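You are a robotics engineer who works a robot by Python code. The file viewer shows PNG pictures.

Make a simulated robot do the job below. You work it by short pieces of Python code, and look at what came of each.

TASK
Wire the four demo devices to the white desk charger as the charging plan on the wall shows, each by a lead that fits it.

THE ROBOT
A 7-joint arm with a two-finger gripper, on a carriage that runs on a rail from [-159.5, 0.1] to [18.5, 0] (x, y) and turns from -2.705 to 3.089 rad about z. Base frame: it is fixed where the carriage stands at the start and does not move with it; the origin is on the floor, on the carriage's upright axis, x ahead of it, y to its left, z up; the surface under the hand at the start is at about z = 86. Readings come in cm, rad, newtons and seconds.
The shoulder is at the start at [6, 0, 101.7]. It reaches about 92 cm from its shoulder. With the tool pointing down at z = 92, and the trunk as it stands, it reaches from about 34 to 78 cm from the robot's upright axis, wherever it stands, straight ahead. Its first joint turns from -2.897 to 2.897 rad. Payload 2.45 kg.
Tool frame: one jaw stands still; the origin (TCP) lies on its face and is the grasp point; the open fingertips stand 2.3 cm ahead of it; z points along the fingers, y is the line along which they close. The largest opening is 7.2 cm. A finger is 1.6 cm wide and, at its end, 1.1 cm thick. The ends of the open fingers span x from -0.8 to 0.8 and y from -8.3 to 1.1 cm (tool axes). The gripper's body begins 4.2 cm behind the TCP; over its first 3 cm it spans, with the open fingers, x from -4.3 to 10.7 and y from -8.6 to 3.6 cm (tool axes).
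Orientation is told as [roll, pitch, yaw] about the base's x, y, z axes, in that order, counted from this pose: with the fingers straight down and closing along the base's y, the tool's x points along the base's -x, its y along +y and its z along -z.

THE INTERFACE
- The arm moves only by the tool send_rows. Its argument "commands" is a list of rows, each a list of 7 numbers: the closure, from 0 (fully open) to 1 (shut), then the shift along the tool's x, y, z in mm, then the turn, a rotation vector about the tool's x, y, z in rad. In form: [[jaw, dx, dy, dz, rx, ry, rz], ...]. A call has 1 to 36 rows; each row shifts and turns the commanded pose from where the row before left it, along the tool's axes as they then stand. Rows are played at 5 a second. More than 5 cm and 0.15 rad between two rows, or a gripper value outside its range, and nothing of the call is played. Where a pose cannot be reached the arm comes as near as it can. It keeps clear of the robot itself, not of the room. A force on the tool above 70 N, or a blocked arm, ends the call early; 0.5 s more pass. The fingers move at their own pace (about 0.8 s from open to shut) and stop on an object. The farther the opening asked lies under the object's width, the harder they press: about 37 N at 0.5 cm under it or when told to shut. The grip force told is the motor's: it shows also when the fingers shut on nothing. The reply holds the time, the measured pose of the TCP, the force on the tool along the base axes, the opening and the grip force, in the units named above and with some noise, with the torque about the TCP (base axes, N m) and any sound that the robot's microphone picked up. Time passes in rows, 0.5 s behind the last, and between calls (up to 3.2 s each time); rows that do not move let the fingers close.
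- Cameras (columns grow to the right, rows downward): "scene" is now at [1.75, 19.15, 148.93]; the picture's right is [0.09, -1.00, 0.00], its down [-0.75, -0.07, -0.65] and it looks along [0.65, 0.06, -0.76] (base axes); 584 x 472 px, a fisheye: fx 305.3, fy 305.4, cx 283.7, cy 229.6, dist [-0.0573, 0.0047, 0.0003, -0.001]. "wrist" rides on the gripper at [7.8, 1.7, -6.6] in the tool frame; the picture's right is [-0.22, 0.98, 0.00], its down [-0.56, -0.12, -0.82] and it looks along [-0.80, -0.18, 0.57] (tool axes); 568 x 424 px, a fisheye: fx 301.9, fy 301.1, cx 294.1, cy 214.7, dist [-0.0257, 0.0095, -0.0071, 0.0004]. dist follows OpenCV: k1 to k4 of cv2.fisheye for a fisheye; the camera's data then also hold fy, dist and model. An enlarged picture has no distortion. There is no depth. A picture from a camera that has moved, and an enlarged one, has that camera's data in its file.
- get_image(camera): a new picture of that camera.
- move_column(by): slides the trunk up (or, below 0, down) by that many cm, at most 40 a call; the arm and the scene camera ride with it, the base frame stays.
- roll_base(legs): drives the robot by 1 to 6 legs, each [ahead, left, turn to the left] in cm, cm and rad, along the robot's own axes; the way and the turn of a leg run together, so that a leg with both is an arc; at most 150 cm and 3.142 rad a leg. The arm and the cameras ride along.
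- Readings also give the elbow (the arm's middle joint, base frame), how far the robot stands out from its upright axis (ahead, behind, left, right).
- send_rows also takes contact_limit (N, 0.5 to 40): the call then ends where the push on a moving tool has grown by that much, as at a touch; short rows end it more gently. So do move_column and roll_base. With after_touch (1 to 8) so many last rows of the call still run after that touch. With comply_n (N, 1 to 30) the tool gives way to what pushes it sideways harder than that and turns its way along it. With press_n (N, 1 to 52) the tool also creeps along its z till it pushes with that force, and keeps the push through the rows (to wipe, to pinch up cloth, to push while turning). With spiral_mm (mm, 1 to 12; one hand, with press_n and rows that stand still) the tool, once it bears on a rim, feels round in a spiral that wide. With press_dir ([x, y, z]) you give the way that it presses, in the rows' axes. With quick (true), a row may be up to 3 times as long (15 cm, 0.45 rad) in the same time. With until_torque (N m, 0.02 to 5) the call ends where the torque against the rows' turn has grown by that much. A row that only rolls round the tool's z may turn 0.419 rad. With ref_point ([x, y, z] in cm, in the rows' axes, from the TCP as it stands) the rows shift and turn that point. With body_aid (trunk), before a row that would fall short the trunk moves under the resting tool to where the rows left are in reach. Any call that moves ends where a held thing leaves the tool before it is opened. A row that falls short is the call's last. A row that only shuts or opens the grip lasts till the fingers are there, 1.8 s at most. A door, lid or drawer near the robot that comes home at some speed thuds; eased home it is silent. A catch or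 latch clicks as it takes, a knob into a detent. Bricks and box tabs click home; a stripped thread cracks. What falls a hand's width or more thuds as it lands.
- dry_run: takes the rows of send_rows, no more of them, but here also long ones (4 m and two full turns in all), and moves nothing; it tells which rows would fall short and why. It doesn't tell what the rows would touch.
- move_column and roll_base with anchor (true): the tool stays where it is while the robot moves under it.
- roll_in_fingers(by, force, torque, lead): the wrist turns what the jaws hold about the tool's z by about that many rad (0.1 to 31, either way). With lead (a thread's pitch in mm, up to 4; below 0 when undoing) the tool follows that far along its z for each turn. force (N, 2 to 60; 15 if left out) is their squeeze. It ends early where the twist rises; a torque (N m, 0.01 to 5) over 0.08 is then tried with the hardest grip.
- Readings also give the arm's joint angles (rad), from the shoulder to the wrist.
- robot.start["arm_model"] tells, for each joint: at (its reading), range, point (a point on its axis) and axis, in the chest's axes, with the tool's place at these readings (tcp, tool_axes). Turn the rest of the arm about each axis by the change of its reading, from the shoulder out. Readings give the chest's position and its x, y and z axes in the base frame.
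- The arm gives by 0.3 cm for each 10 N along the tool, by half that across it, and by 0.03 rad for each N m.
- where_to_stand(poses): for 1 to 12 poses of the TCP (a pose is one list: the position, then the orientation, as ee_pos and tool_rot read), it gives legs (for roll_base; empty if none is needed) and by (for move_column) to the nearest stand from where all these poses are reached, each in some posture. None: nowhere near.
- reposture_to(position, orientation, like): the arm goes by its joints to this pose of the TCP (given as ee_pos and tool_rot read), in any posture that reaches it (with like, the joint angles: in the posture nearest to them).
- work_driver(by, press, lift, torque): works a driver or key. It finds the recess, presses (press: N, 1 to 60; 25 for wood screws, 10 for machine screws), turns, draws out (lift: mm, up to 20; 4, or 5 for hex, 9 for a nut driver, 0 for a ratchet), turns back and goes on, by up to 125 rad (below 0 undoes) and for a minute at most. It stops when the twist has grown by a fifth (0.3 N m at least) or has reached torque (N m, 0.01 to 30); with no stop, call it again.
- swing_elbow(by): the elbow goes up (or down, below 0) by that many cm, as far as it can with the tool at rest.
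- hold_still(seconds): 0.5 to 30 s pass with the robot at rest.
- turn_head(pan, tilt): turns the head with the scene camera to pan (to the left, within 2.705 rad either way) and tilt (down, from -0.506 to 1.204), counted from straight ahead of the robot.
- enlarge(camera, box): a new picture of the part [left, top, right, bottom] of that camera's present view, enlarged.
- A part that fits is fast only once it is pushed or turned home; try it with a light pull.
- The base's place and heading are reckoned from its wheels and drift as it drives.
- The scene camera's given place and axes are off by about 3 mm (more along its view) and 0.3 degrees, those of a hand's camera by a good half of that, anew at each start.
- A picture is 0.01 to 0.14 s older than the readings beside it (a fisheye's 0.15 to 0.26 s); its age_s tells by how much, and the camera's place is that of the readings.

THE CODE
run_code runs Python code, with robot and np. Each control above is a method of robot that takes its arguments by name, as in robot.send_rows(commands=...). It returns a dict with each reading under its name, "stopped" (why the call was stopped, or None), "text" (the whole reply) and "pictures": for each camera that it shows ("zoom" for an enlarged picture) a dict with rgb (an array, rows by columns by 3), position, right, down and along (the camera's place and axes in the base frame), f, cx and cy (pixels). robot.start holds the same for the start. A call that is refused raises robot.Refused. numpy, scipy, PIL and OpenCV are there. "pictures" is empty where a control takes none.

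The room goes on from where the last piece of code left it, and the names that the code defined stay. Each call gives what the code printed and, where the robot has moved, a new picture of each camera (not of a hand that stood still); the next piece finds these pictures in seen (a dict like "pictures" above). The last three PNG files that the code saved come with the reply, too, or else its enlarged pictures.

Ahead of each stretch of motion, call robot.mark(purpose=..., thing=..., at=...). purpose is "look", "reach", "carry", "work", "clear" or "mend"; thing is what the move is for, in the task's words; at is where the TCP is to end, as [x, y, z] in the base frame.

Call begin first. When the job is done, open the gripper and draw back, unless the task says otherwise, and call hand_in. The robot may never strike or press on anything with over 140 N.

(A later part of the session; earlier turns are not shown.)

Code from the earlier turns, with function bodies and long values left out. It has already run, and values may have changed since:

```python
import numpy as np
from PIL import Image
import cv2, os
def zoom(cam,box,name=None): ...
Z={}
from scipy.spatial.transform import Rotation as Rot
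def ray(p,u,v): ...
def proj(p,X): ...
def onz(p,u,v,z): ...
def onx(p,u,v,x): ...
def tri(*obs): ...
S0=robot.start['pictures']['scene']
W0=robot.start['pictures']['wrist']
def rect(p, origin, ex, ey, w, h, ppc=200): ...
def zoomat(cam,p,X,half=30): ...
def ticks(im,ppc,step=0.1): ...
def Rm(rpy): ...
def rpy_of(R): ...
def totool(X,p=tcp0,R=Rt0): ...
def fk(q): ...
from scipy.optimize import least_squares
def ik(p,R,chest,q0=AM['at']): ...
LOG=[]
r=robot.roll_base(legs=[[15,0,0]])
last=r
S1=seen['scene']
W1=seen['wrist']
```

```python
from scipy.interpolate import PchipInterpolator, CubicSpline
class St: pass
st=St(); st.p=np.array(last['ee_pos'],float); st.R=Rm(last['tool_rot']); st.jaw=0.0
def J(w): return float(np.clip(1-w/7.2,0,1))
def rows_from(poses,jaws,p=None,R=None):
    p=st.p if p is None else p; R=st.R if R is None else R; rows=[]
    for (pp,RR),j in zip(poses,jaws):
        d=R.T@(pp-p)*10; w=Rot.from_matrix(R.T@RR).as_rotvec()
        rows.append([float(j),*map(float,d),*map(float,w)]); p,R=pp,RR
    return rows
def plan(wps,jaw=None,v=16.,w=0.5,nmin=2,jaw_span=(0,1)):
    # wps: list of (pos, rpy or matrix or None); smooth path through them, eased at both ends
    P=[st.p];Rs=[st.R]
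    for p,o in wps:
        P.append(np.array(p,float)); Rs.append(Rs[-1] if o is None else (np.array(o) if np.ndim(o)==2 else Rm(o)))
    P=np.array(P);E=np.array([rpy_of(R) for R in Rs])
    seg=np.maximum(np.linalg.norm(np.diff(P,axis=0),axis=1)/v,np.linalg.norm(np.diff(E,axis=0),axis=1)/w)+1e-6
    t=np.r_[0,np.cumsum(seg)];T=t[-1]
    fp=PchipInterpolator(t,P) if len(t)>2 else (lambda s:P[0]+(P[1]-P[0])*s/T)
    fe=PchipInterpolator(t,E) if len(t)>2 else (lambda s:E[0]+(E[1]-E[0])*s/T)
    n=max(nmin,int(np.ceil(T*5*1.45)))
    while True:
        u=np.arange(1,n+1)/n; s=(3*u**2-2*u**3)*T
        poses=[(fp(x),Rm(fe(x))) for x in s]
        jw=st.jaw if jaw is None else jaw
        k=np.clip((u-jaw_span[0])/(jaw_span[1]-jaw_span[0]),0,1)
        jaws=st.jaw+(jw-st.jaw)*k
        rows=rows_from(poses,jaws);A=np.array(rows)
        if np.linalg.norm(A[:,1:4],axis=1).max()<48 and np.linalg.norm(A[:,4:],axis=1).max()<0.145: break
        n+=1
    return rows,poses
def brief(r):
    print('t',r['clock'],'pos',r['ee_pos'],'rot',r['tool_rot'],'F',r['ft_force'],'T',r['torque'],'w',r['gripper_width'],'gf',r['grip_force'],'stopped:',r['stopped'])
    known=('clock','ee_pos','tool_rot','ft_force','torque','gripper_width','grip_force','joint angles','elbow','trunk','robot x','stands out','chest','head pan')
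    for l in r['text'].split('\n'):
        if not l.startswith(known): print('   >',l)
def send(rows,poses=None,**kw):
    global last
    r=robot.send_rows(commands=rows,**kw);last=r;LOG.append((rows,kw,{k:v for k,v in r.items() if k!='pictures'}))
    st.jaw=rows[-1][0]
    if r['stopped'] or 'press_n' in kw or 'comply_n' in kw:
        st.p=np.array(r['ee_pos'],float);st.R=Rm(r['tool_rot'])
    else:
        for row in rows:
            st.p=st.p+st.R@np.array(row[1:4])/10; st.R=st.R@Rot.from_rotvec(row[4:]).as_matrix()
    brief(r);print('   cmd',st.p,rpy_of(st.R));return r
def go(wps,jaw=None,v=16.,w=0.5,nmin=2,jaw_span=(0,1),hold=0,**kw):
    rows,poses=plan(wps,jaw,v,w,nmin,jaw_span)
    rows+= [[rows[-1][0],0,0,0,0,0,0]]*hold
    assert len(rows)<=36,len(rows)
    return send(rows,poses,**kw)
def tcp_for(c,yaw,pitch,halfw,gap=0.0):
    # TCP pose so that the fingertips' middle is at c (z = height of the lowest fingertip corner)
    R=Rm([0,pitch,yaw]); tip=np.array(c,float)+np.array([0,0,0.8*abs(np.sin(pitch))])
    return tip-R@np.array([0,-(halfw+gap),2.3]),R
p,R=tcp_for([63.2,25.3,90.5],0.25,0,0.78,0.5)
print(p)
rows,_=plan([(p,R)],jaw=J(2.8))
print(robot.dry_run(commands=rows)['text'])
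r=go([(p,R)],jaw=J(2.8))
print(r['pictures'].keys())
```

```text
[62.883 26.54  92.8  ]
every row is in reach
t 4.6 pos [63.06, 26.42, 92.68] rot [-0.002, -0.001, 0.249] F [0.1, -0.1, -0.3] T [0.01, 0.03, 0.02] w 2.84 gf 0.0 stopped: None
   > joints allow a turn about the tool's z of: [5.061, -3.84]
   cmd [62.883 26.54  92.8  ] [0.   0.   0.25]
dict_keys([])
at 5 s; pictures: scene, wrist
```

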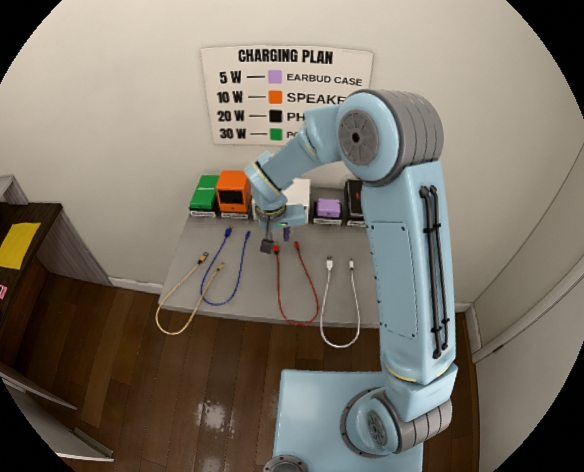

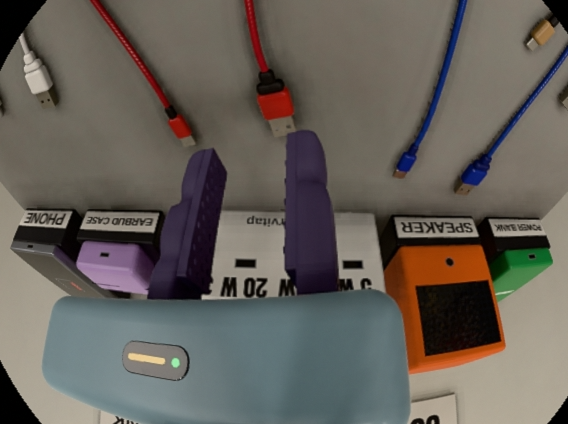

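```python
W2=seen['wrist'];S2=seen['scene']
def camR(p): return np.stack([p['right'],p['down'],p['along']],1)
for W,r_ in [(W0,robot.start),(W1,{'ee_pos':[62.55,18.31,119.27],'tool_rot':[0,0.001,-0.003]}),(W2,last)]:
    R=Rm(r_['tool_rot']);print(R.T@(W['position']-np.array(r_['ee_pos'])),(R.T@camR(W)).T.ravel())
print(W2['position'],W2['age_s'],last['text'])
Z['w2p']=zoom('wrist',[232,55,327,150],'w2p.png')
Z['w2a']=zoom('wrist',[200,215,295,310],'w2a.png')
Z['w2b']=zoom('wrist',[300,215,395,310],'w2b.png')
Z['w2s']=zoom('wrist',[402,215,497,310])
Z['w2pb']=zoom('wrist',[470,205,565,300])
Z['w2e']=zoom('wrist',[60,205,155,300])
Z['w2ph']=zoom('wrist',[0,200,95,295])
print(Z['w2p']['position'],Z['w2a']['position'])
```

```text
[ 7.918  1.742 -6.412] [-0.216  0.976 -0.    -0.559 -0.124 -0.82  -0.801 -0.177  0.573]
[ 7.801  1.557 -6.432] [-0.217  0.976 -0.001 -0.558 -0.124 -0.82  -0.801 -0.177  0.572]
[ 8.027  1.668 -6.581] [-0.219  0.976 -0.    -0.56  -0.126 -0.819 -0.799 -0.179  0.574]
[54.86 26.07 99.25] 0.17 clock: 4.6
ee_pos: [63.06, 26.42, 92.68]
tool_rot: [-0.002, -0.001, 0.249]
ft_force: [0.1, -0.1, -0.3]
torque: [0.01, 0.03, 0.02]
gripper_width: 2.84
grip_force: 0.0
joint angles: [-0.367, 0.609, 0.272, 1.847, -0.461, 0.834, 0.307]
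elbow: [45.05, 10.05, 133.07]
joints allow a turn about the tool's z of: [5.061, -3.84]
trunk travel left (down, up): [-50.0, 9.0]
robot x, y, heading: [14.81, -0.03, -0.004]
stands out: [54.3, 195.5, 32.9, 21.9]
chest position: [14.91, 0.04, 101.7]
chest axes: [[1.0, -0.0019, 0.0], [0.0019, 1.0, 0.0], [0.0, 0.0, 1.0]]
head pan, tilt: [0.089, 0.857]
[54.86 26.07 99.25] [54.86 26.07 99.25]
at 5 s; pictures: w2p.png, w2a.png, w2b.png
```

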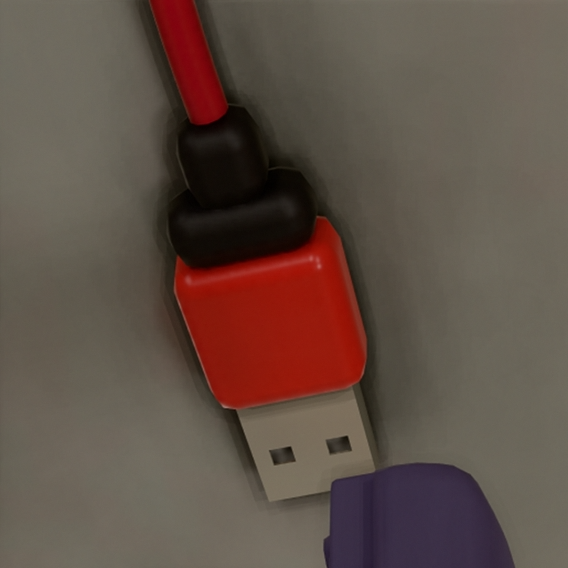

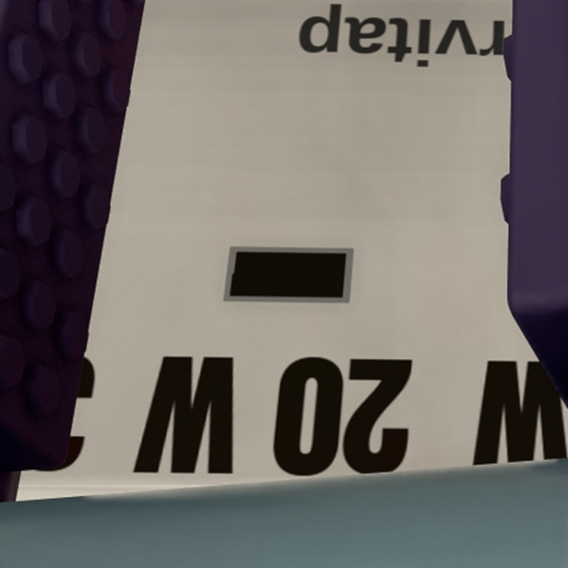

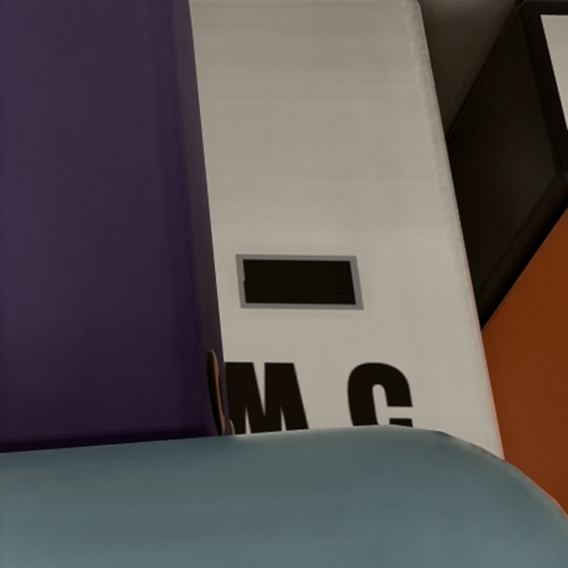

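```python
from scipy import ndimage as ndi
OFF=np.array([7.8,1.7,-6.6])
CR=np.mean([Rm(rr).T@camR(W) for W,rr in [(W0,robot.start['tool_rot']),(W1,[0,0.001,-0.003]),(W2,last['tool_rot'])]],0)
CR=Rot.from_matrix(CR).as_matrix()
def campose(W):
    R=Rot.from_matrix(camR(W)).as_matrix()@CR.T
    return W['position']-R@OFF,R
PORT={'5':[73.2,30.6,90.3],'10':[73.2,27,90.3],'20':[73.2,23.4,90.3],'30':[73.2,19.8,90.3],'pb':[73.2,47.85,90.3],'sp':[73.2,38.3,90.3],'eb':[73.2,12.0,90.3],'ph':[73.2,2.5,90.3]}
PSZ={'5':(1.33,.58),'10':(1.33,.58),'20':(1.33,.58),'30':(1.33,.58),'pb':(.95,.39),'ph':(.95,.39),'eb':(.82,.32),'sp':(.68,.68)}
def findport(p,name,X=None,show=None,search=0.7):
    X=np.array(PORT[name] if X is None else X,float);ppc=100
    w,h=PSZ[name]
    im=rect(p,X,[0,-1,0],[0,0,-1],w+2*search+.4,h+2*search+.4,ppc);g=im.astype(np.float32).mean(2) 
    # template: dark hole inside a grey rim
    tw,th=int(w*ppc)+12,int(h*ppc)+12;T=np.ones((th,tw),np.float32)
    if name=='sp':
        yy,xx=np.mgrid[:th,:tw];T[(xx-tw/2+.5)**2+(yy-th/2+.5)**2<(w*ppc/2)**2]=0
    else: T[6:-6,6:-6]=0
    g=np.minimum(g,np.percentile(g,2)+45)
    m=cv2.matchTemplate(g,cv2.GaussianBlur(T,(0,0),1.5),cv2.TM_CCOEFF_NORMED)
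    j,i=np.unravel_index(m.argmax(),m.shape)
    def sub(a,b,c): return 0.5*(a-c)/(a-2*b+c) if (a-2*b+c)!=0 else 0
    di=sub(*m[j,i-1:i+2]) if 0<i<m.shape[1]-1 else 0;dj=sub(*m[j-1:j+2,i]) if 0<j<m.shape[0]-1 else 0
    a=(i+di+tw/2-g.shape[1]/2)/ppc;b=(j+dj+th/2-g.shape[0]/2)/ppc
    P=X+np.array([0,-a,-b]);u,v=proj(p,P)[0]
    if show is not None:
        im=im.copy();cv2.rectangle(im,(i+6,j+6),(i+tw-6,j+th-6),(0,255,255),1);show.append(cv2.resize(im,(250,200)))
    return u,v,float(m.max()),P
OBS={k:[] for k in PORT};sh=[]
for k,ps in {'5':['j','w1c','w2b'],'10':['j','w1c'],'20':['j','w1c','w2a'],'30':['j','w1c'],'pb':['k','w2pb'],'sp':['k','w2s'],'eb':['w2e'],'ph':['l','w2ph']}.items():
    for n in ps:
        u,v,s,P=findport(Z[n],k,show=sh);print(k,n,round(u,1),round(v,1),round(s,2),P);OBS[k].append((Z[n],u,v))
    if len(ps)>1: print('   ==>',tri(*OBS[k]))
while len(sh)%6: sh.append(sh[0]*0)
Image.fromarray(np.vstack([np.hstack(sh[i:i+6]) for i in range(0,len(sh),6)])).save('f.png')
print('holes',tri((Z['h'],394,338),(Z['w2p'],338,445)),tri((Z['h'],369,349),(Z['w2p'],282,456)))
for z in (86.2,86.4,86.6,86.8):
    a=onz(Z['w2p'],240,410,z);b=onz(Z['w2p'],354,389,z);c=onz(Z['w2p'],268,501,z);print(z,a,b,c,np.linalg.norm(a-b),np.linalg.norm(a-c))
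```

```text
5 j 454.5 203.2 0.88 [73.2   30.671 90.212]
5 w1c 403.4 281.9 0.89 [73.2   30.603 90.377]
5 w2b 298.1 281.4 0.97 [73.2   30.594 90.543]
   ==> (array([73.019, 30.56 , 90.569]), [0.117, 0.072, 0.054])
10 j 331.2 223.3 0.87 [73.2   27.049 90.215]
10 w1c 278.6 309.6 0.88 [73.2   26.984 90.37 ]
   ==> (array([73.38 , 27.071, 90.019]), [0.015, 0.015])
20 j 211.3 242.9 0.87 [73.2   23.425 90.217]
20 w1c 158.4 336.3 0.87 [73.2   23.363 90.362]
20 w2a 288.3 274.0 0.97 [73.2   23.306 90.529]
   ==> (array([73.005, 23.357, 90.575]), [0.112, 0.072, 0.047])
30 j 94.6 261.9 0.87 [73.2   19.8   90.219]
30 w1c 42.6 362.0 0.81 [73.2   19.74  90.355]
   ==> (array([73.349, 19.769, 90.06 ]), [0.029, 0.029])
pb k 439.8 188.2 0.74 [73.2   47.874 90.203]
pb w2pb 301.5 276.0 0.85 [73.2   47.844 90.562]
   ==> (array([72.792, 47.455, 90.708]), [0.066, 0.066])
sp k 179.2 230.6 0.83 [73.2   38.327 90.205]
sp w2s 242.2 255.0 0.92 [73.2   38.274 90.552]
   ==> (array([72.703, 38.001, 90.766]), [0.047, 0.047])
eb w2e 316.6 269.7 0.91 [73.2   11.966 90.519]
ph l 163.9 222.1 0.78 [73.2    2.574 90.235]
ph w2ph 258.9 260.4 0.86 [73.2    2.305 90.501]
   ==> (array([72.806,  2.792, 90.674]), [0.018, 0.018])
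holes (array([64.422, 26.027, 87.117]), [0.029, 0.029]) (array([64.573, 25.467, 87.116]), [0.029, 0.029])
86.2 [64.759 25.008 86.2  ] [64.465 26.199 86.2  ] [65.964 25.271 86.2  ] 1.2267552488833993 1.2328990056703928
86.4 [64.607 25.025 86.4  ] [64.318 26.197 86.4  ] [65.794 25.283 86.4  ] 1.207954402157216 1.2140040017520803
86.6 [64.456 25.041 86.6  ] [64.171 26.196 86.6  ] [65.623 25.295 86.6  ] 1.1891535554310328 1.195108997833754
86.8 [64.304 25.057 86.8  ] [64.023 26.194 86.8  ] [65.453 25.308 86.8  ] 1.1703527087048529 1.1762139939154275
at 5 s; pictures: f.png
```

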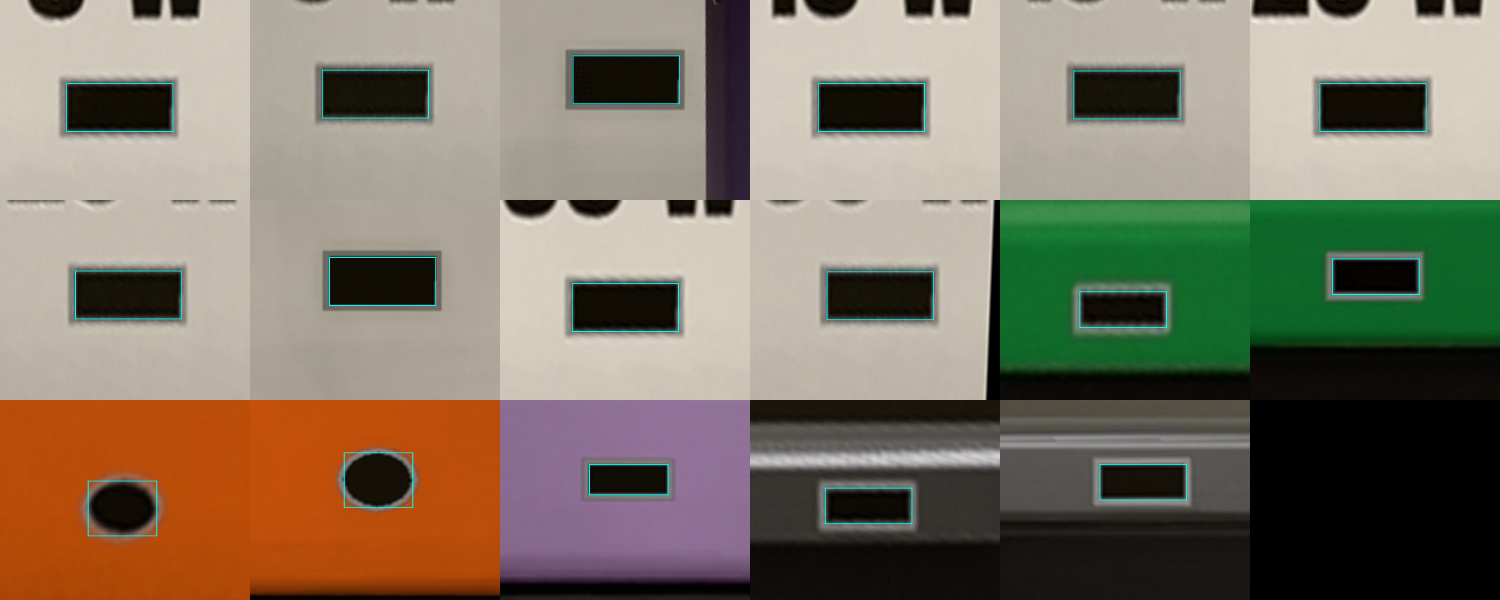

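```python
Z['s1a']=zoom('scene',[185,160,282,257]);Z['s1b']=zoom('scene',[300,165,397,262])
for k,ps in {'5':['b','s1c'],'10':['b','s1c'],'20':['b','s1c'],'30':['b','s1c'],'pb':['a','s1a'],'sp':['a','s1a'],'eb':['c','s1b'],'ph':['c','s1b']}.items():
    for n in ps:
        u,v,s,P=findport(Z[n],k);print(k,n,round(s,2),P);OBS[k].append((Z[n],u,v))
OBS['h1']=[(Z['h'],394,338),(Z['w2p'],338,445),(Z['e'],220,268),(Z['s1c'],287,432)]
OBS['h2']=[(Z['h'],369,349),(Z['w2p'],282,456),(Z['e'],234,266),(Z['s1c'],303,430)]
X0={**{k:np.array(v,float) for k,v in PORT.items()},'h1':np.array([64.6,26,86.7]),'h2':np.array([64.8,25.5,86.7])}
def kind(p):
    sc=p['position'][2]>140 or abs(p['position'][0]-16.6)<2.5
    pre=np.allclose(p['position'],W0['position']) or np.allclose(p['position'],S0['position'])
    return sc,pre
def bundle(verbose=True,extra=None):
    names=[k for k in OBS if len(OBS[k])>=2]
    views=sorted({tuple(np.round(p['position'],2)) for k in names for p,_,_ in OBS[k]})
    data=[]
    for i,k in enumerate(names):
        for p,u,v in OBS[k]:
            o,d=ray(p,u,v);C=Rot.from_matrix(camR(p)).as_matrix()
            data.append((i,o,C,C.T@d,*kind(p),views.index(tuple(np.round(p['position'],2)))))
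    nv=len(views)
    def unpack(x): return x[:3],x[3:6],x[6:9],x[9:12],x[12:15],x[15:15+3*nv].reshape(-1,3),x[15+3*nv:].reshape(-1,3)
    def f(x):
        wr,wt,sr,stt,od,dv,X=unpack(x);res=[]
        Rw=Rot.from_rotvec(wr).as_matrix();Rs=Rot.from_rotvec(sr).as_matrix();Ro=Rot.from_rotvec([0,0,od[2]]).as_matrix()
        for i,o,C,dc,sc,pre,vi in data:
            oo=o+C@(stt if sc else wt)+dv[vi];d=C@((Rs if sc else Rw)@dc)
            if pre: oo=Ro@oo+np.array([od[0],od[1],0]);d=Ro@d
            e=X[i]-oo;L=np.linalg.norm(e);res.append((e/L-d)/0.0007)
        res+= [wr/0.003,wt/0.17,sr/0.005,stt/0.35,od/np.array([0.2,0.1,0.002]),dv.ravel()/0.03]
        Pp=np.array([X[names.index(k)] for k in PORT if k in names]);res.append((Pp[:,2]-Pp[:,2].mean())/0.03)
        if extra: res.append(extra(dict(zip(names,X)),wt))
        return np.concatenate(res)
    x0=np.r_[np.zeros(15+3*nv),np.concatenate([X0[k] for k in names])]
    s=least_squares(f,x0);wr,wt,sr,stt,od,dv,X=unpack(s.x)
    sd=np.sqrt(np.diag(np.linalg.inv(s.jac.T@s.jac)))
    if verbose:
        print('cost',s.cost,'n',len(data),'wr',wr*1000,sd[:3]*1000,'wt',wt,'sr',sr*1000,'st',stt,'od',od);print(dv)
        for k,x,e in zip(names,X,sd[15+3*nv:].reshape(-1,3)): print(k,x,e)
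    return dict(zip(names,X)),wr,wt,sr,stt
BA=bundle()
```

```text
5 b 0.8 [73.2   30.31  90.757]
5 s1c 0.83 [73.2   30.37  90.558]
10 b 0.8 [73.2   26.72  90.762]
10 s1c 0.82 [73.2   26.784 90.562]
20 b 0.8 [73.2   23.14  90.767]
20 s1c 0.8 [73.2   23.18  90.566]
30 b 0.8 [73.2   19.545 90.773]
30 s1c 0.81 [73.2   19.591 90.57 ]
pb a 0.7 [73.2   47.323 90.736]
pb s1a 0.69 [73.2   47.312 90.756]
sp a 0.8 [73.2   37.879 90.745]
sp s1a 0.81 [73.2   37.889 90.761]
eb c 0.72 [73.2   11.987 90.788]
eb s1b 0.73 [73.2   12.009 90.791]
ph c 0.7 [73.2    2.495 90.792]
ph s1b 0.56 [73.2    2.746 90.197]
cost 27.74107878650414 n 41 wr [ 1.668  0.055 -0.677] [1.959 2.152 1.698] wt [-0.074 -0.095  0.014] sr [-8.774 -2.455 -2.307] st [ 0.081 -0.391 -0.147] od [ 0.118  0.091 -0.002]
[[-0.029  0.018 -0.036]
 [ 0.029  0.011  0.027]
 [ 0.001 -0.03   0.012]
 [ 0.031 -0.01   0.021]
 [-0.043  0.011 -0.023]
 [ 0.01   0.    -0.001]]
5 [72.841 30.447 90.568] [0.15  0.159 0.168]
10 [72.843 26.869 90.563] [0.149 0.16  0.17 ]
20 [72.842 23.284 90.564] [0.148 0.158 0.168]
30 [72.842 19.701 90.566] [0.149 0.159 0.17 ]
pb [72.836 47.407 90.572] [0.165 0.176 0.169]
sp [72.835 37.992 90.574] [0.159 0.166 0.169]
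eb [72.91  12.096 90.547] [0.153 0.166 0.169]
ph [72.749  2.767 90.586] [0.157 0.172 0.169]
h1 [64.635 25.965 86.718] [0.191 0.152 0.237]
h2 [64.745 25.393 86.776] [0.181 0.152 0.223]
at 5 s; pictures: 040_zoom.png, 041_zoom.png
```

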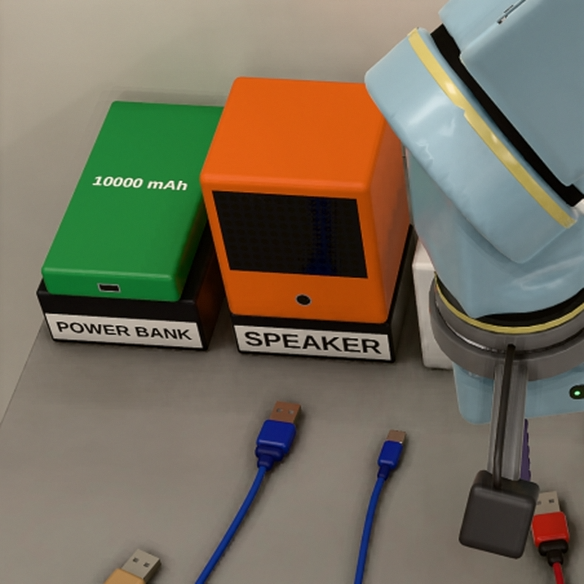

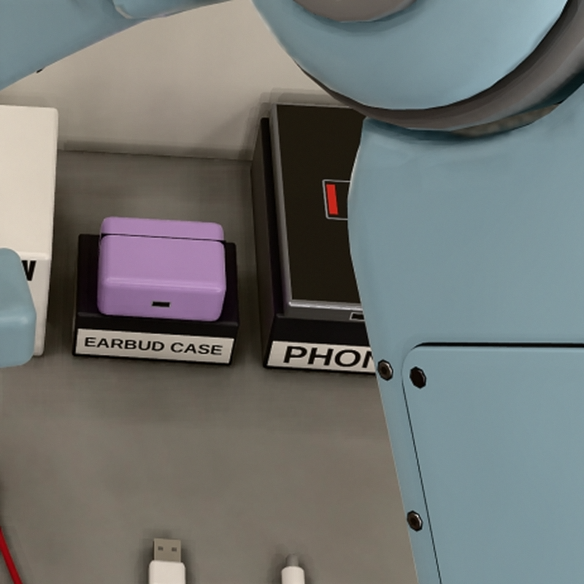

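```python
OBS['ph']=[o for o in OBS['ph'] if o[0] is not Z['s1b']]
BA=bundle()
print(S1['position'],S1['along'],S2['position'],S2['along'],Z['s1c']['position'],Z['s1a']['position'])
pc,Rc=campose(W2);print('campose',pc,rpy_of(Rc))
def tool_ray(p,u,v):
    pc,Rc=campose(p);o,d=ray(p,u,v);return Rc.T@(o-pc),Rc.T@d
def tool_on(p,u,v,ax,val):
    o,d=tool_ray(p,u,v);return o+d*(val-o[ax])/d[ax]
Z['fin']=zoom('wrist',[255,105,350,200],'fin.png')
print('finger corner',tool_on(Z['w2p'],331,479,0,0.8),tool_on(Z['w2p'],372,472,0,0.8),tool_on(Z['w2p'],440,464,0,0.8))
def top(p,c,z,yaw=0,w=4,h=6,ppc=120):
    ex=np.array([np.sin(yaw),-np.cos(yaw),0]);ey=-np.array([np.cos(yaw),np.sin(yaw),0])
    im=ticks(rect(p,[c[0],c[1],z],ex,ey,w,h,ppc),ppc);H,W=im.shape[:2]
    cv2.drawMarker(im,(W//2,H//2),(0,255,255),cv2.MARKER_CROSS,20,1);return im
Image.fromarray(np.hstack([top(Z['w2p'],[63.03,25.37],86.8,0.23),top(Z['w2p'],[63.03,25.37],86.4,0.23)])).save('t.png')
```

```text
cost 10.314978653385355 n 40 wr [ 1.407  0.011 -1.027] [1.963 2.152 1.7  ] wt [-0.108 -0.044 -0.033] sr [-5.789 -2.758 -0.022] st [ 0.102 -0.168  0.045] od [ 0.139  0.045 -0.001]
[[-0.024  0.014 -0.021]
 [ 0.041 -0.009  0.037]
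 [-0.016 -0.005 -0.015]
 [ 0.027 -0.01   0.026]
 [-0.043  0.013 -0.023]
 [ 0.015 -0.003 -0.003]]
5 [72.824 30.406 90.646] [0.151 0.16  0.169]
10 [72.826 26.827 90.642] [0.15  0.16  0.171]
20 [72.827 23.249 90.642] [0.149 0.158 0.169]
30 [72.826 19.665 90.643] [0.149 0.16  0.171]
pb [72.811 47.345 90.65 ] [0.165 0.176 0.17 ]
sp [72.81  37.942 90.653] [0.159 0.166 0.17 ]
eb [72.832 12.118 90.647] [0.154 0.165 0.17 ]
ph [72.81   2.668 90.651] [0.157 0.173 0.169]
h1 [64.642 25.927 86.777] [0.19  0.152 0.237]
h2 [64.75  25.354 86.837] [0.181 0.152 0.223]
[ 16.63  19.15 148.93] [ 0.652  0.057 -0.756] [ 16.68  19.14 148.93] [ 0.652  0.057 -0.756] [ 16.63  19.15 148.93] [ 16.68  19.14 148.93]
campose [62.841 26.32  92.652] [-0.002  0.     0.247]
finger corner [ 0.8   -0.12   2.165] [0.8   0.19  2.161] [0.8   0.696 2.115]
at 5 s; pictures: fin.png, t.png
```

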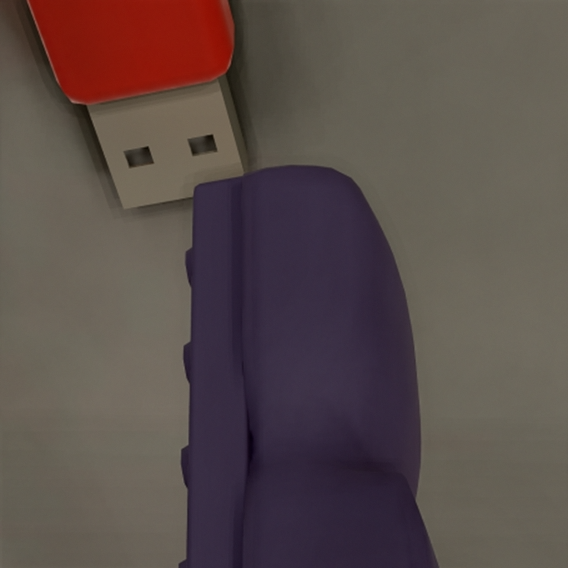

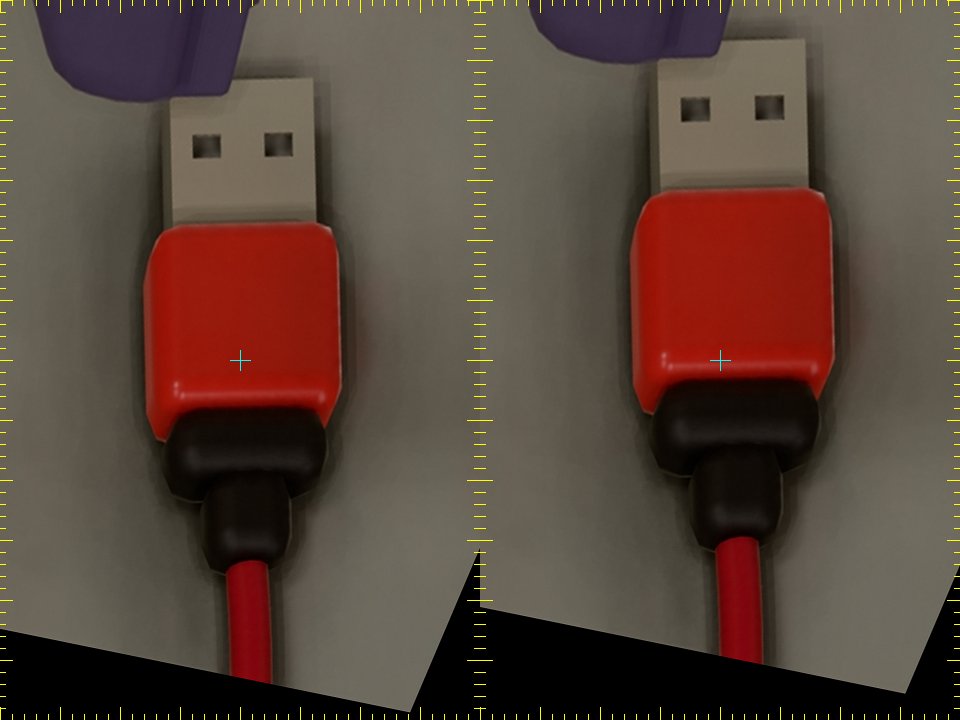

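```python
def sync(W=None):
    W=W or robot.get_image(camera='wrist')['pictures']['wrist']
    pc,Rc=campose(W);print('   campose',pc,rpy_of(Rc),'d',pc-st.p);st.p=pc;return W
def peek():
    W=robot.get_image(camera='wrist')['pictures']['wrist']
    pc,Rc=campose(W);print('   campose',pc,rpy_of(Rc),'d',pc-st.p);return W
sync()
p,R=tcp_for([63.06,25.36,86.6],0.235,0,0.8,0.3)
rows,poses=plan([(p,R)],v=5)
jw=st.jaw
rows+=[[jw,0,0,0.7,0,0,0]]*14
r=send(rows,contact_limit=2.5)
peek();
```

```text
campose [62.841 26.32  92.652] [-0.002  0.     0.247] d [-0.042 -0.221 -0.148]
t 8.8 pos [62.83, 26.59, 88.36] rot [-0.003, 0.0, 0.241] F [0.5, 0.1, 0.2] T [0.06, 0.0, 0.01] w 2.84 gf 0.1 stopped: stopped in row 16: the force on the tool changed by as much as was asked; the commanded pose now lies on the row's line, as far along as the tool got
   > joints allow a turn about the tool's z of: [4.887, -3.84]
   > stopped in row 16: the force on the tool changed by as much as was asked; the commanded pose now lies on the row's line, as far along as the tool got
   cmd [62.83 26.59 88.36] [-0.003  0.     0.241]
   campose [62.854 26.547 88.263] [-0.003  0.     0.24 ] d [ 0.024 -0.043 -0.097]
at 9 s; pictures: scene, wrist
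```

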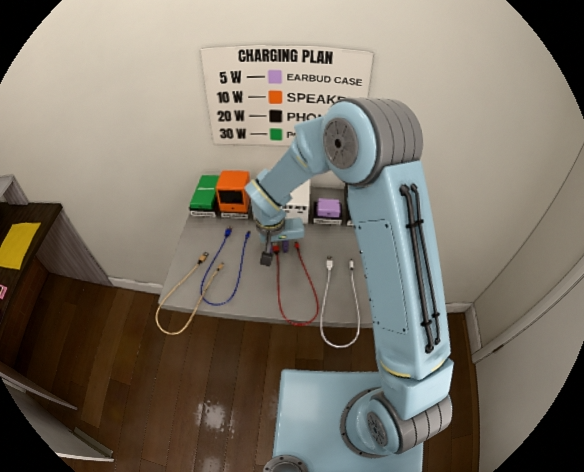

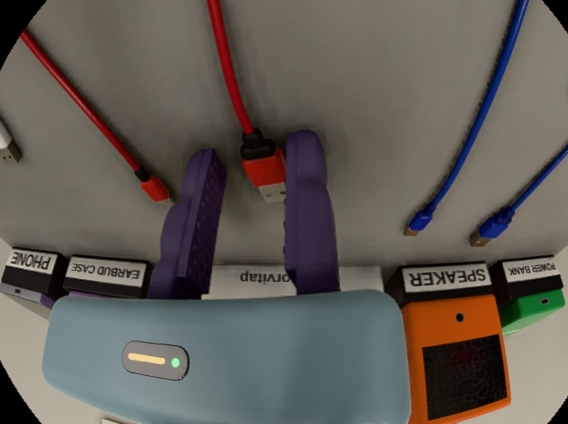

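```python
W3=seen['wrist']
Z['w3p']=zoom('wrist',[215,115,310,210],'w3p.png')
Z['w3s']=zoom('wrist',[412,270,507,365]);Z['w3pb']=zoom('wrist',[473,255,568,350])
for k,n in [('sp','w3s'),('pb','w3pb')]:
    u,v,s,P=findport(Z[n],k,BA[0][k]);print(k,s,P);OBS[k].append((Z[n],u,v))
pc,Rc=campose(W3)
Image.fromarray(np.hstack([top(Z['w3p'],[63.06,25.36],86.8,0.235),top(Z['w3p'],[63.06,25.36],86.6,0.235)])).save('t.png')
```

```text
sp 0.8803837299346924 [72.81  37.944 90.653]
pb 0.8119463920593262 [72.811 47.235 90.631]
at 9 s; pictures: w3p.png, t.png
```

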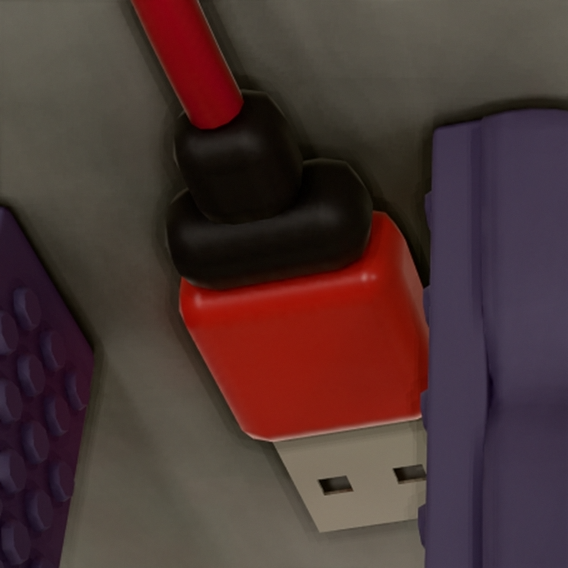

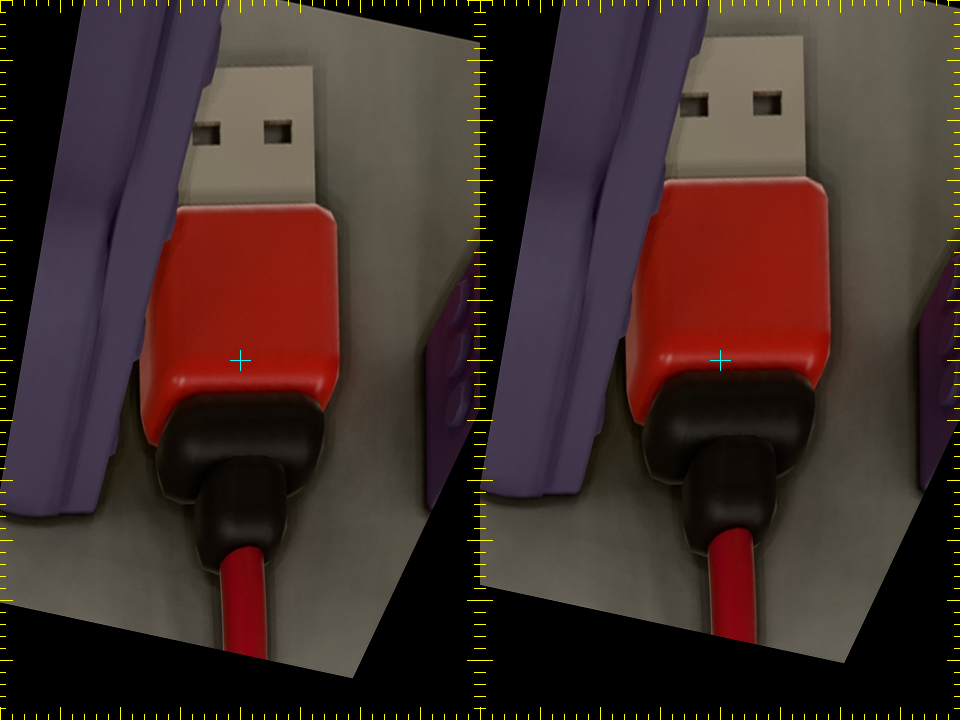

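```python
print(tri((Z['w2p'],338,445),(Z['w3p'],412,473)),tri((Z['w2p'],282,456),(Z['w3p'],335,485)))
OBS['h1'].append((Z['w3p'],412,473));OBS['h2'].append((Z['w3p'],335,485))
BA=bundle()
st.p=pc.copy()
r=send([[J(2.0),0,-1.2,-0.4,0,0,0],[1,0,0,0,0,0,0],[1,0,0,0,0,0,0]])
W4=peek()
Z['w4p']=zoom('wrist',[225,115,320,210],'w4p.png')
```

```text
(array([64.51 , 26.07 , 87.049]), [0.026, 0.026]) (array([64.66 , 25.501, 87.052]), [0.021, 0.021])
cost 19.138463096124745 n 44 wr [-0.77   0.739 -0.265] [1.823 2.121 1.67 ] wt [-0.103 -0.063 -0.02 ] sr [-5.313 -3.304  0.64 ] st [ 0.114 -0.189 -0.06 ] od [ 0.076  0.078 -0.001]
[[-0.023  0.015 -0.019]
 [ 0.039 -0.01   0.035]
 [-0.015 -0.005 -0.014]
 [ 0.024 -0.008  0.026]
 [-0.038  0.013 -0.02 ]
 [ 0.069  0.013 -0.037]
 [-0.056 -0.017  0.03 ]]
5 [72.955 30.456 90.603] [0.142 0.158 0.165]
10 [72.956 26.873 90.592] [0.141 0.158 0.167]
20 [72.952 23.277 90.597] [0.14  0.156 0.165]
30 [72.954 19.691 90.592] [0.14  0.158 0.167]
pb [72.982 47.48  90.592] [0.155 0.17  0.165]
sp [72.972 38.025 90.601] [0.149 0.162 0.165]
eb [72.947 12.121 90.596] [0.146 0.164 0.166]
ph [72.926  2.65  90.594] [0.15  0.17  0.165]
h1 [64.631 25.97  86.867] [0.146 0.15  0.174]
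h2 [64.765 25.392 86.889] [0.145 0.15  0.173]
t 10.1 pos [62.87, 26.58, 88.34] rot [-0.003, 0.0, 0.241] F [-0.2, -0.2, 0.5] T [0.02, 0.05, -0.03] w 1.47 gf 36.3 stopped: None
   > mean force: [0.15, -0.22, -0.36]
   > joints allow a turn about the tool's z of: [4.887, -3.84]
   cmd [62.882 26.43  88.303] [-0.003  0.     0.241]
   campose [62.863 26.311 88.284] [-0.003 -0.001  0.237] d [-0.019 -0.119 -0.02 ]
at 10 s; pictures: scene, wrist, w4p.png
```

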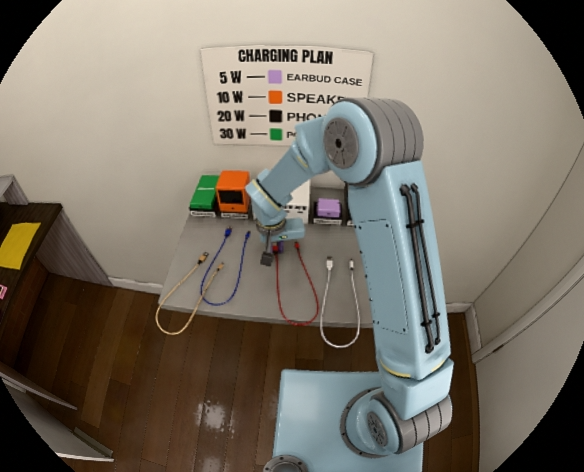

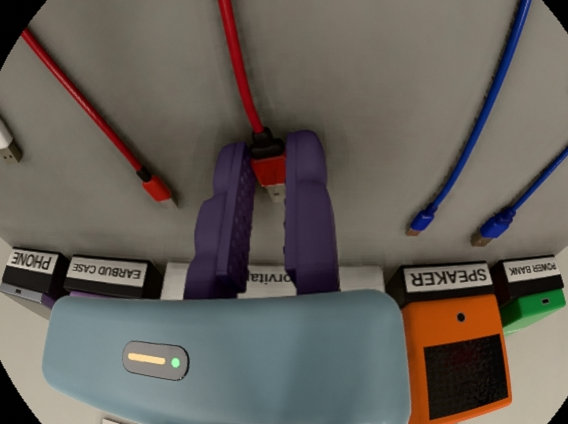

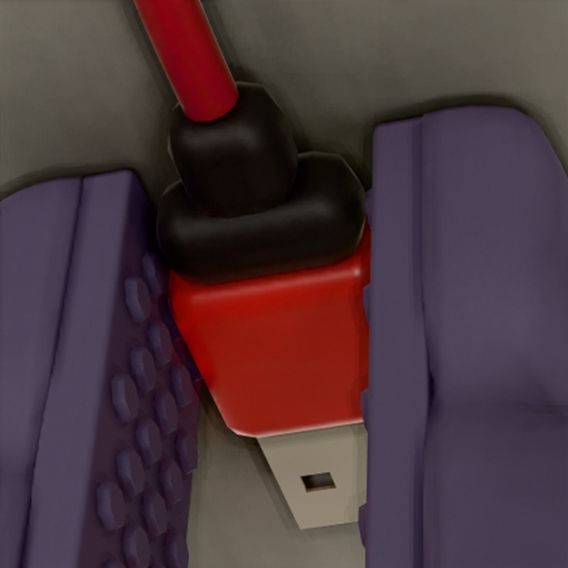

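```python
W4b=seen['wrist'];print(W4['position'],W4b['position'],W4['along'],W4b['along'],W3['position'],W3['along'],Z['w3s']['position'],Z['w3s']['along'])
Z['w4s']=zoom('wrist',[412,270,507,365]);Z['w4pb']=zoom('wrist',[473,255,568,350]);Z['w4p2']=zoom('wrist',[225,115,320,210])
for k,ns in [('sp',['w2s','w3s','w4s']),('pb',['w2pb','w3pb','w4pb'])]:
    for n in ns:
        u,v,s,P=findport(Z[n],k,BA[0][k]);print(k,n,round(s,2),P,Z[n]['position'],Z[n]['age_s'])
print(np.abs(Z['w4p2']['rgb'].astype(int)-Z['w4p']['rgb']).mean())
```

```text
[54.87 26.15 94.87] [54.87 26.15 94.87] [ 0.821  0.013 -0.571] [ 0.821  0.013 -0.571] [54.87 26.37 94.86] [ 0.82   0.015 -0.572] [54.87 26.37 94.86] [ 0.82   0.015 -0.572]
sp w2s 0.91 [72.972 38.122 90.659] [54.86 26.07 99.25] 0.17
sp w3s 0.89 [72.972 38.049 90.615] [54.87 26.37 94.86] 0.169
sp w4s 0.89 [72.972 37.869 90.662] [54.87 26.15 94.87] 0.173
pb w2pb 0.82 [72.982 47.585 90.665] [54.86 26.07 99.25] 0.17
pb w3pb 0.83 [72.982 47.433 90.591] [54.87 26.37 94.86] 0.169
pb w4pb 0.81 [72.982 47.216 90.648] [54.87 26.15 94.87] 0.173
2.647091764200225
at 10 s; pictures: 054_zoom.png, 055_zoom.png, 056_zoom.png
```

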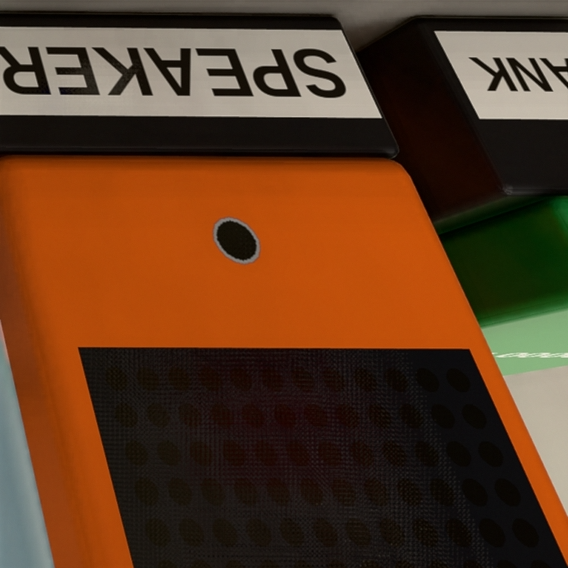

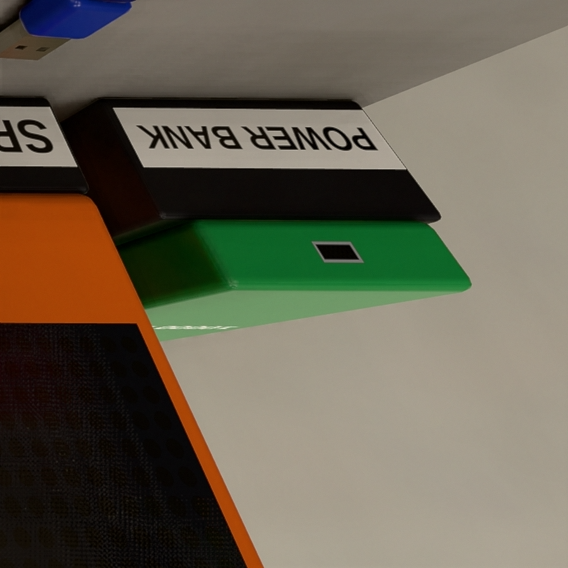

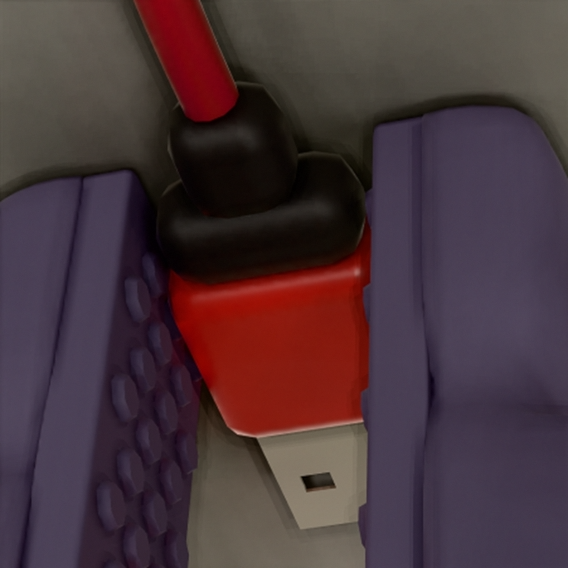

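```python
import time
t0=time.time()
VIEWS={}
def vkey(p): return tuple(np.round(np.r_[p['position'],p['along']],4))
def addpic(p):
    VIEWS.setdefault(vkey(p),{'pics':[],'obs':{}})['pics'].append(p)
for p in [W0,W1,W2,W3,W4,S0,S1,S2]+list(Z.values()): addpic(p)
for b in [[0,200,142,342],[110,200,252,342],[290,200,432,342],[380,240,522,382],[426,230,568,372]]:
    addpic(zoom('wrist',b))
print(time.time()-t0)
for k,v in VIEWS.items(): print(k[:3],len(v['pics']))
def best_rect(view,origin,ex,ey,w,h,ppc):
    out=None
    for p in sorted(view['pics'],key=lambda p:p['f']):
        W=int(w*ppc);H=int(h*ppc)
        a,b=np.meshgrid((np.arange(W)-W/2+.5)/ppc,(np.arange(H)-H/2+.5)/ppc)
        P=np.array(origin)+a.reshape(-1,1)*np.array(ex)+b.reshape(-1,1)*np.array(ey)
        uv=proj(p,P).astype(np.float32).reshape(H,W,2)
        im=cv2.remap(p['rgb'],uv[...,0],uv[...,1],cv2.INTER_CUBIC)
        hh,ww=p['rgb'].shape[:2];m=(uv[...,0]>1)&(uv[...,0]<ww-2)&(uv[...,1]>1)&(uv[...,1]<hh-2)&(((P-p['position'])@p['along']).reshape(H,W)>0)
        if out is None: out=np.zeros_like(im)
        out[m]=im[m]
    return out
ims=[best_rect(VIEWS[vkey(W)],[72.95,25,92],[0,-1,0],[0,0,-1],56,14,28) for W in (W0,W2,W4)]
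Image.fromarray(np.vstack([ticks(i,28,1) for i in ims])).save('ortho.png')
```

```text
7.588374853134155
(np.float64(39.74), np.float64(20.01), np.float64(125.6)) 7
(np.float64(54.76), np.float64(19.89), np.float64(125.71)) 3
(np.float64(54.86), np.float64(26.07), np.float64(99.25)) 9
(np.float64(54.87), np.float64(26.37), np.float64(94.86)) 4
(np.float64(54.87), np.float64(26.15), np.float64(94.87)) 10
(np.float64(1.75), np.float64(19.15), np.float64(148.93)) 7
(np.float64(16.63), np.float64(19.15), np.float64(148.93)) 2
(np.float64(16.68), np.float64(19.14), np.float64(148.93)) 3
at 10 s; pictures: ortho.png
```

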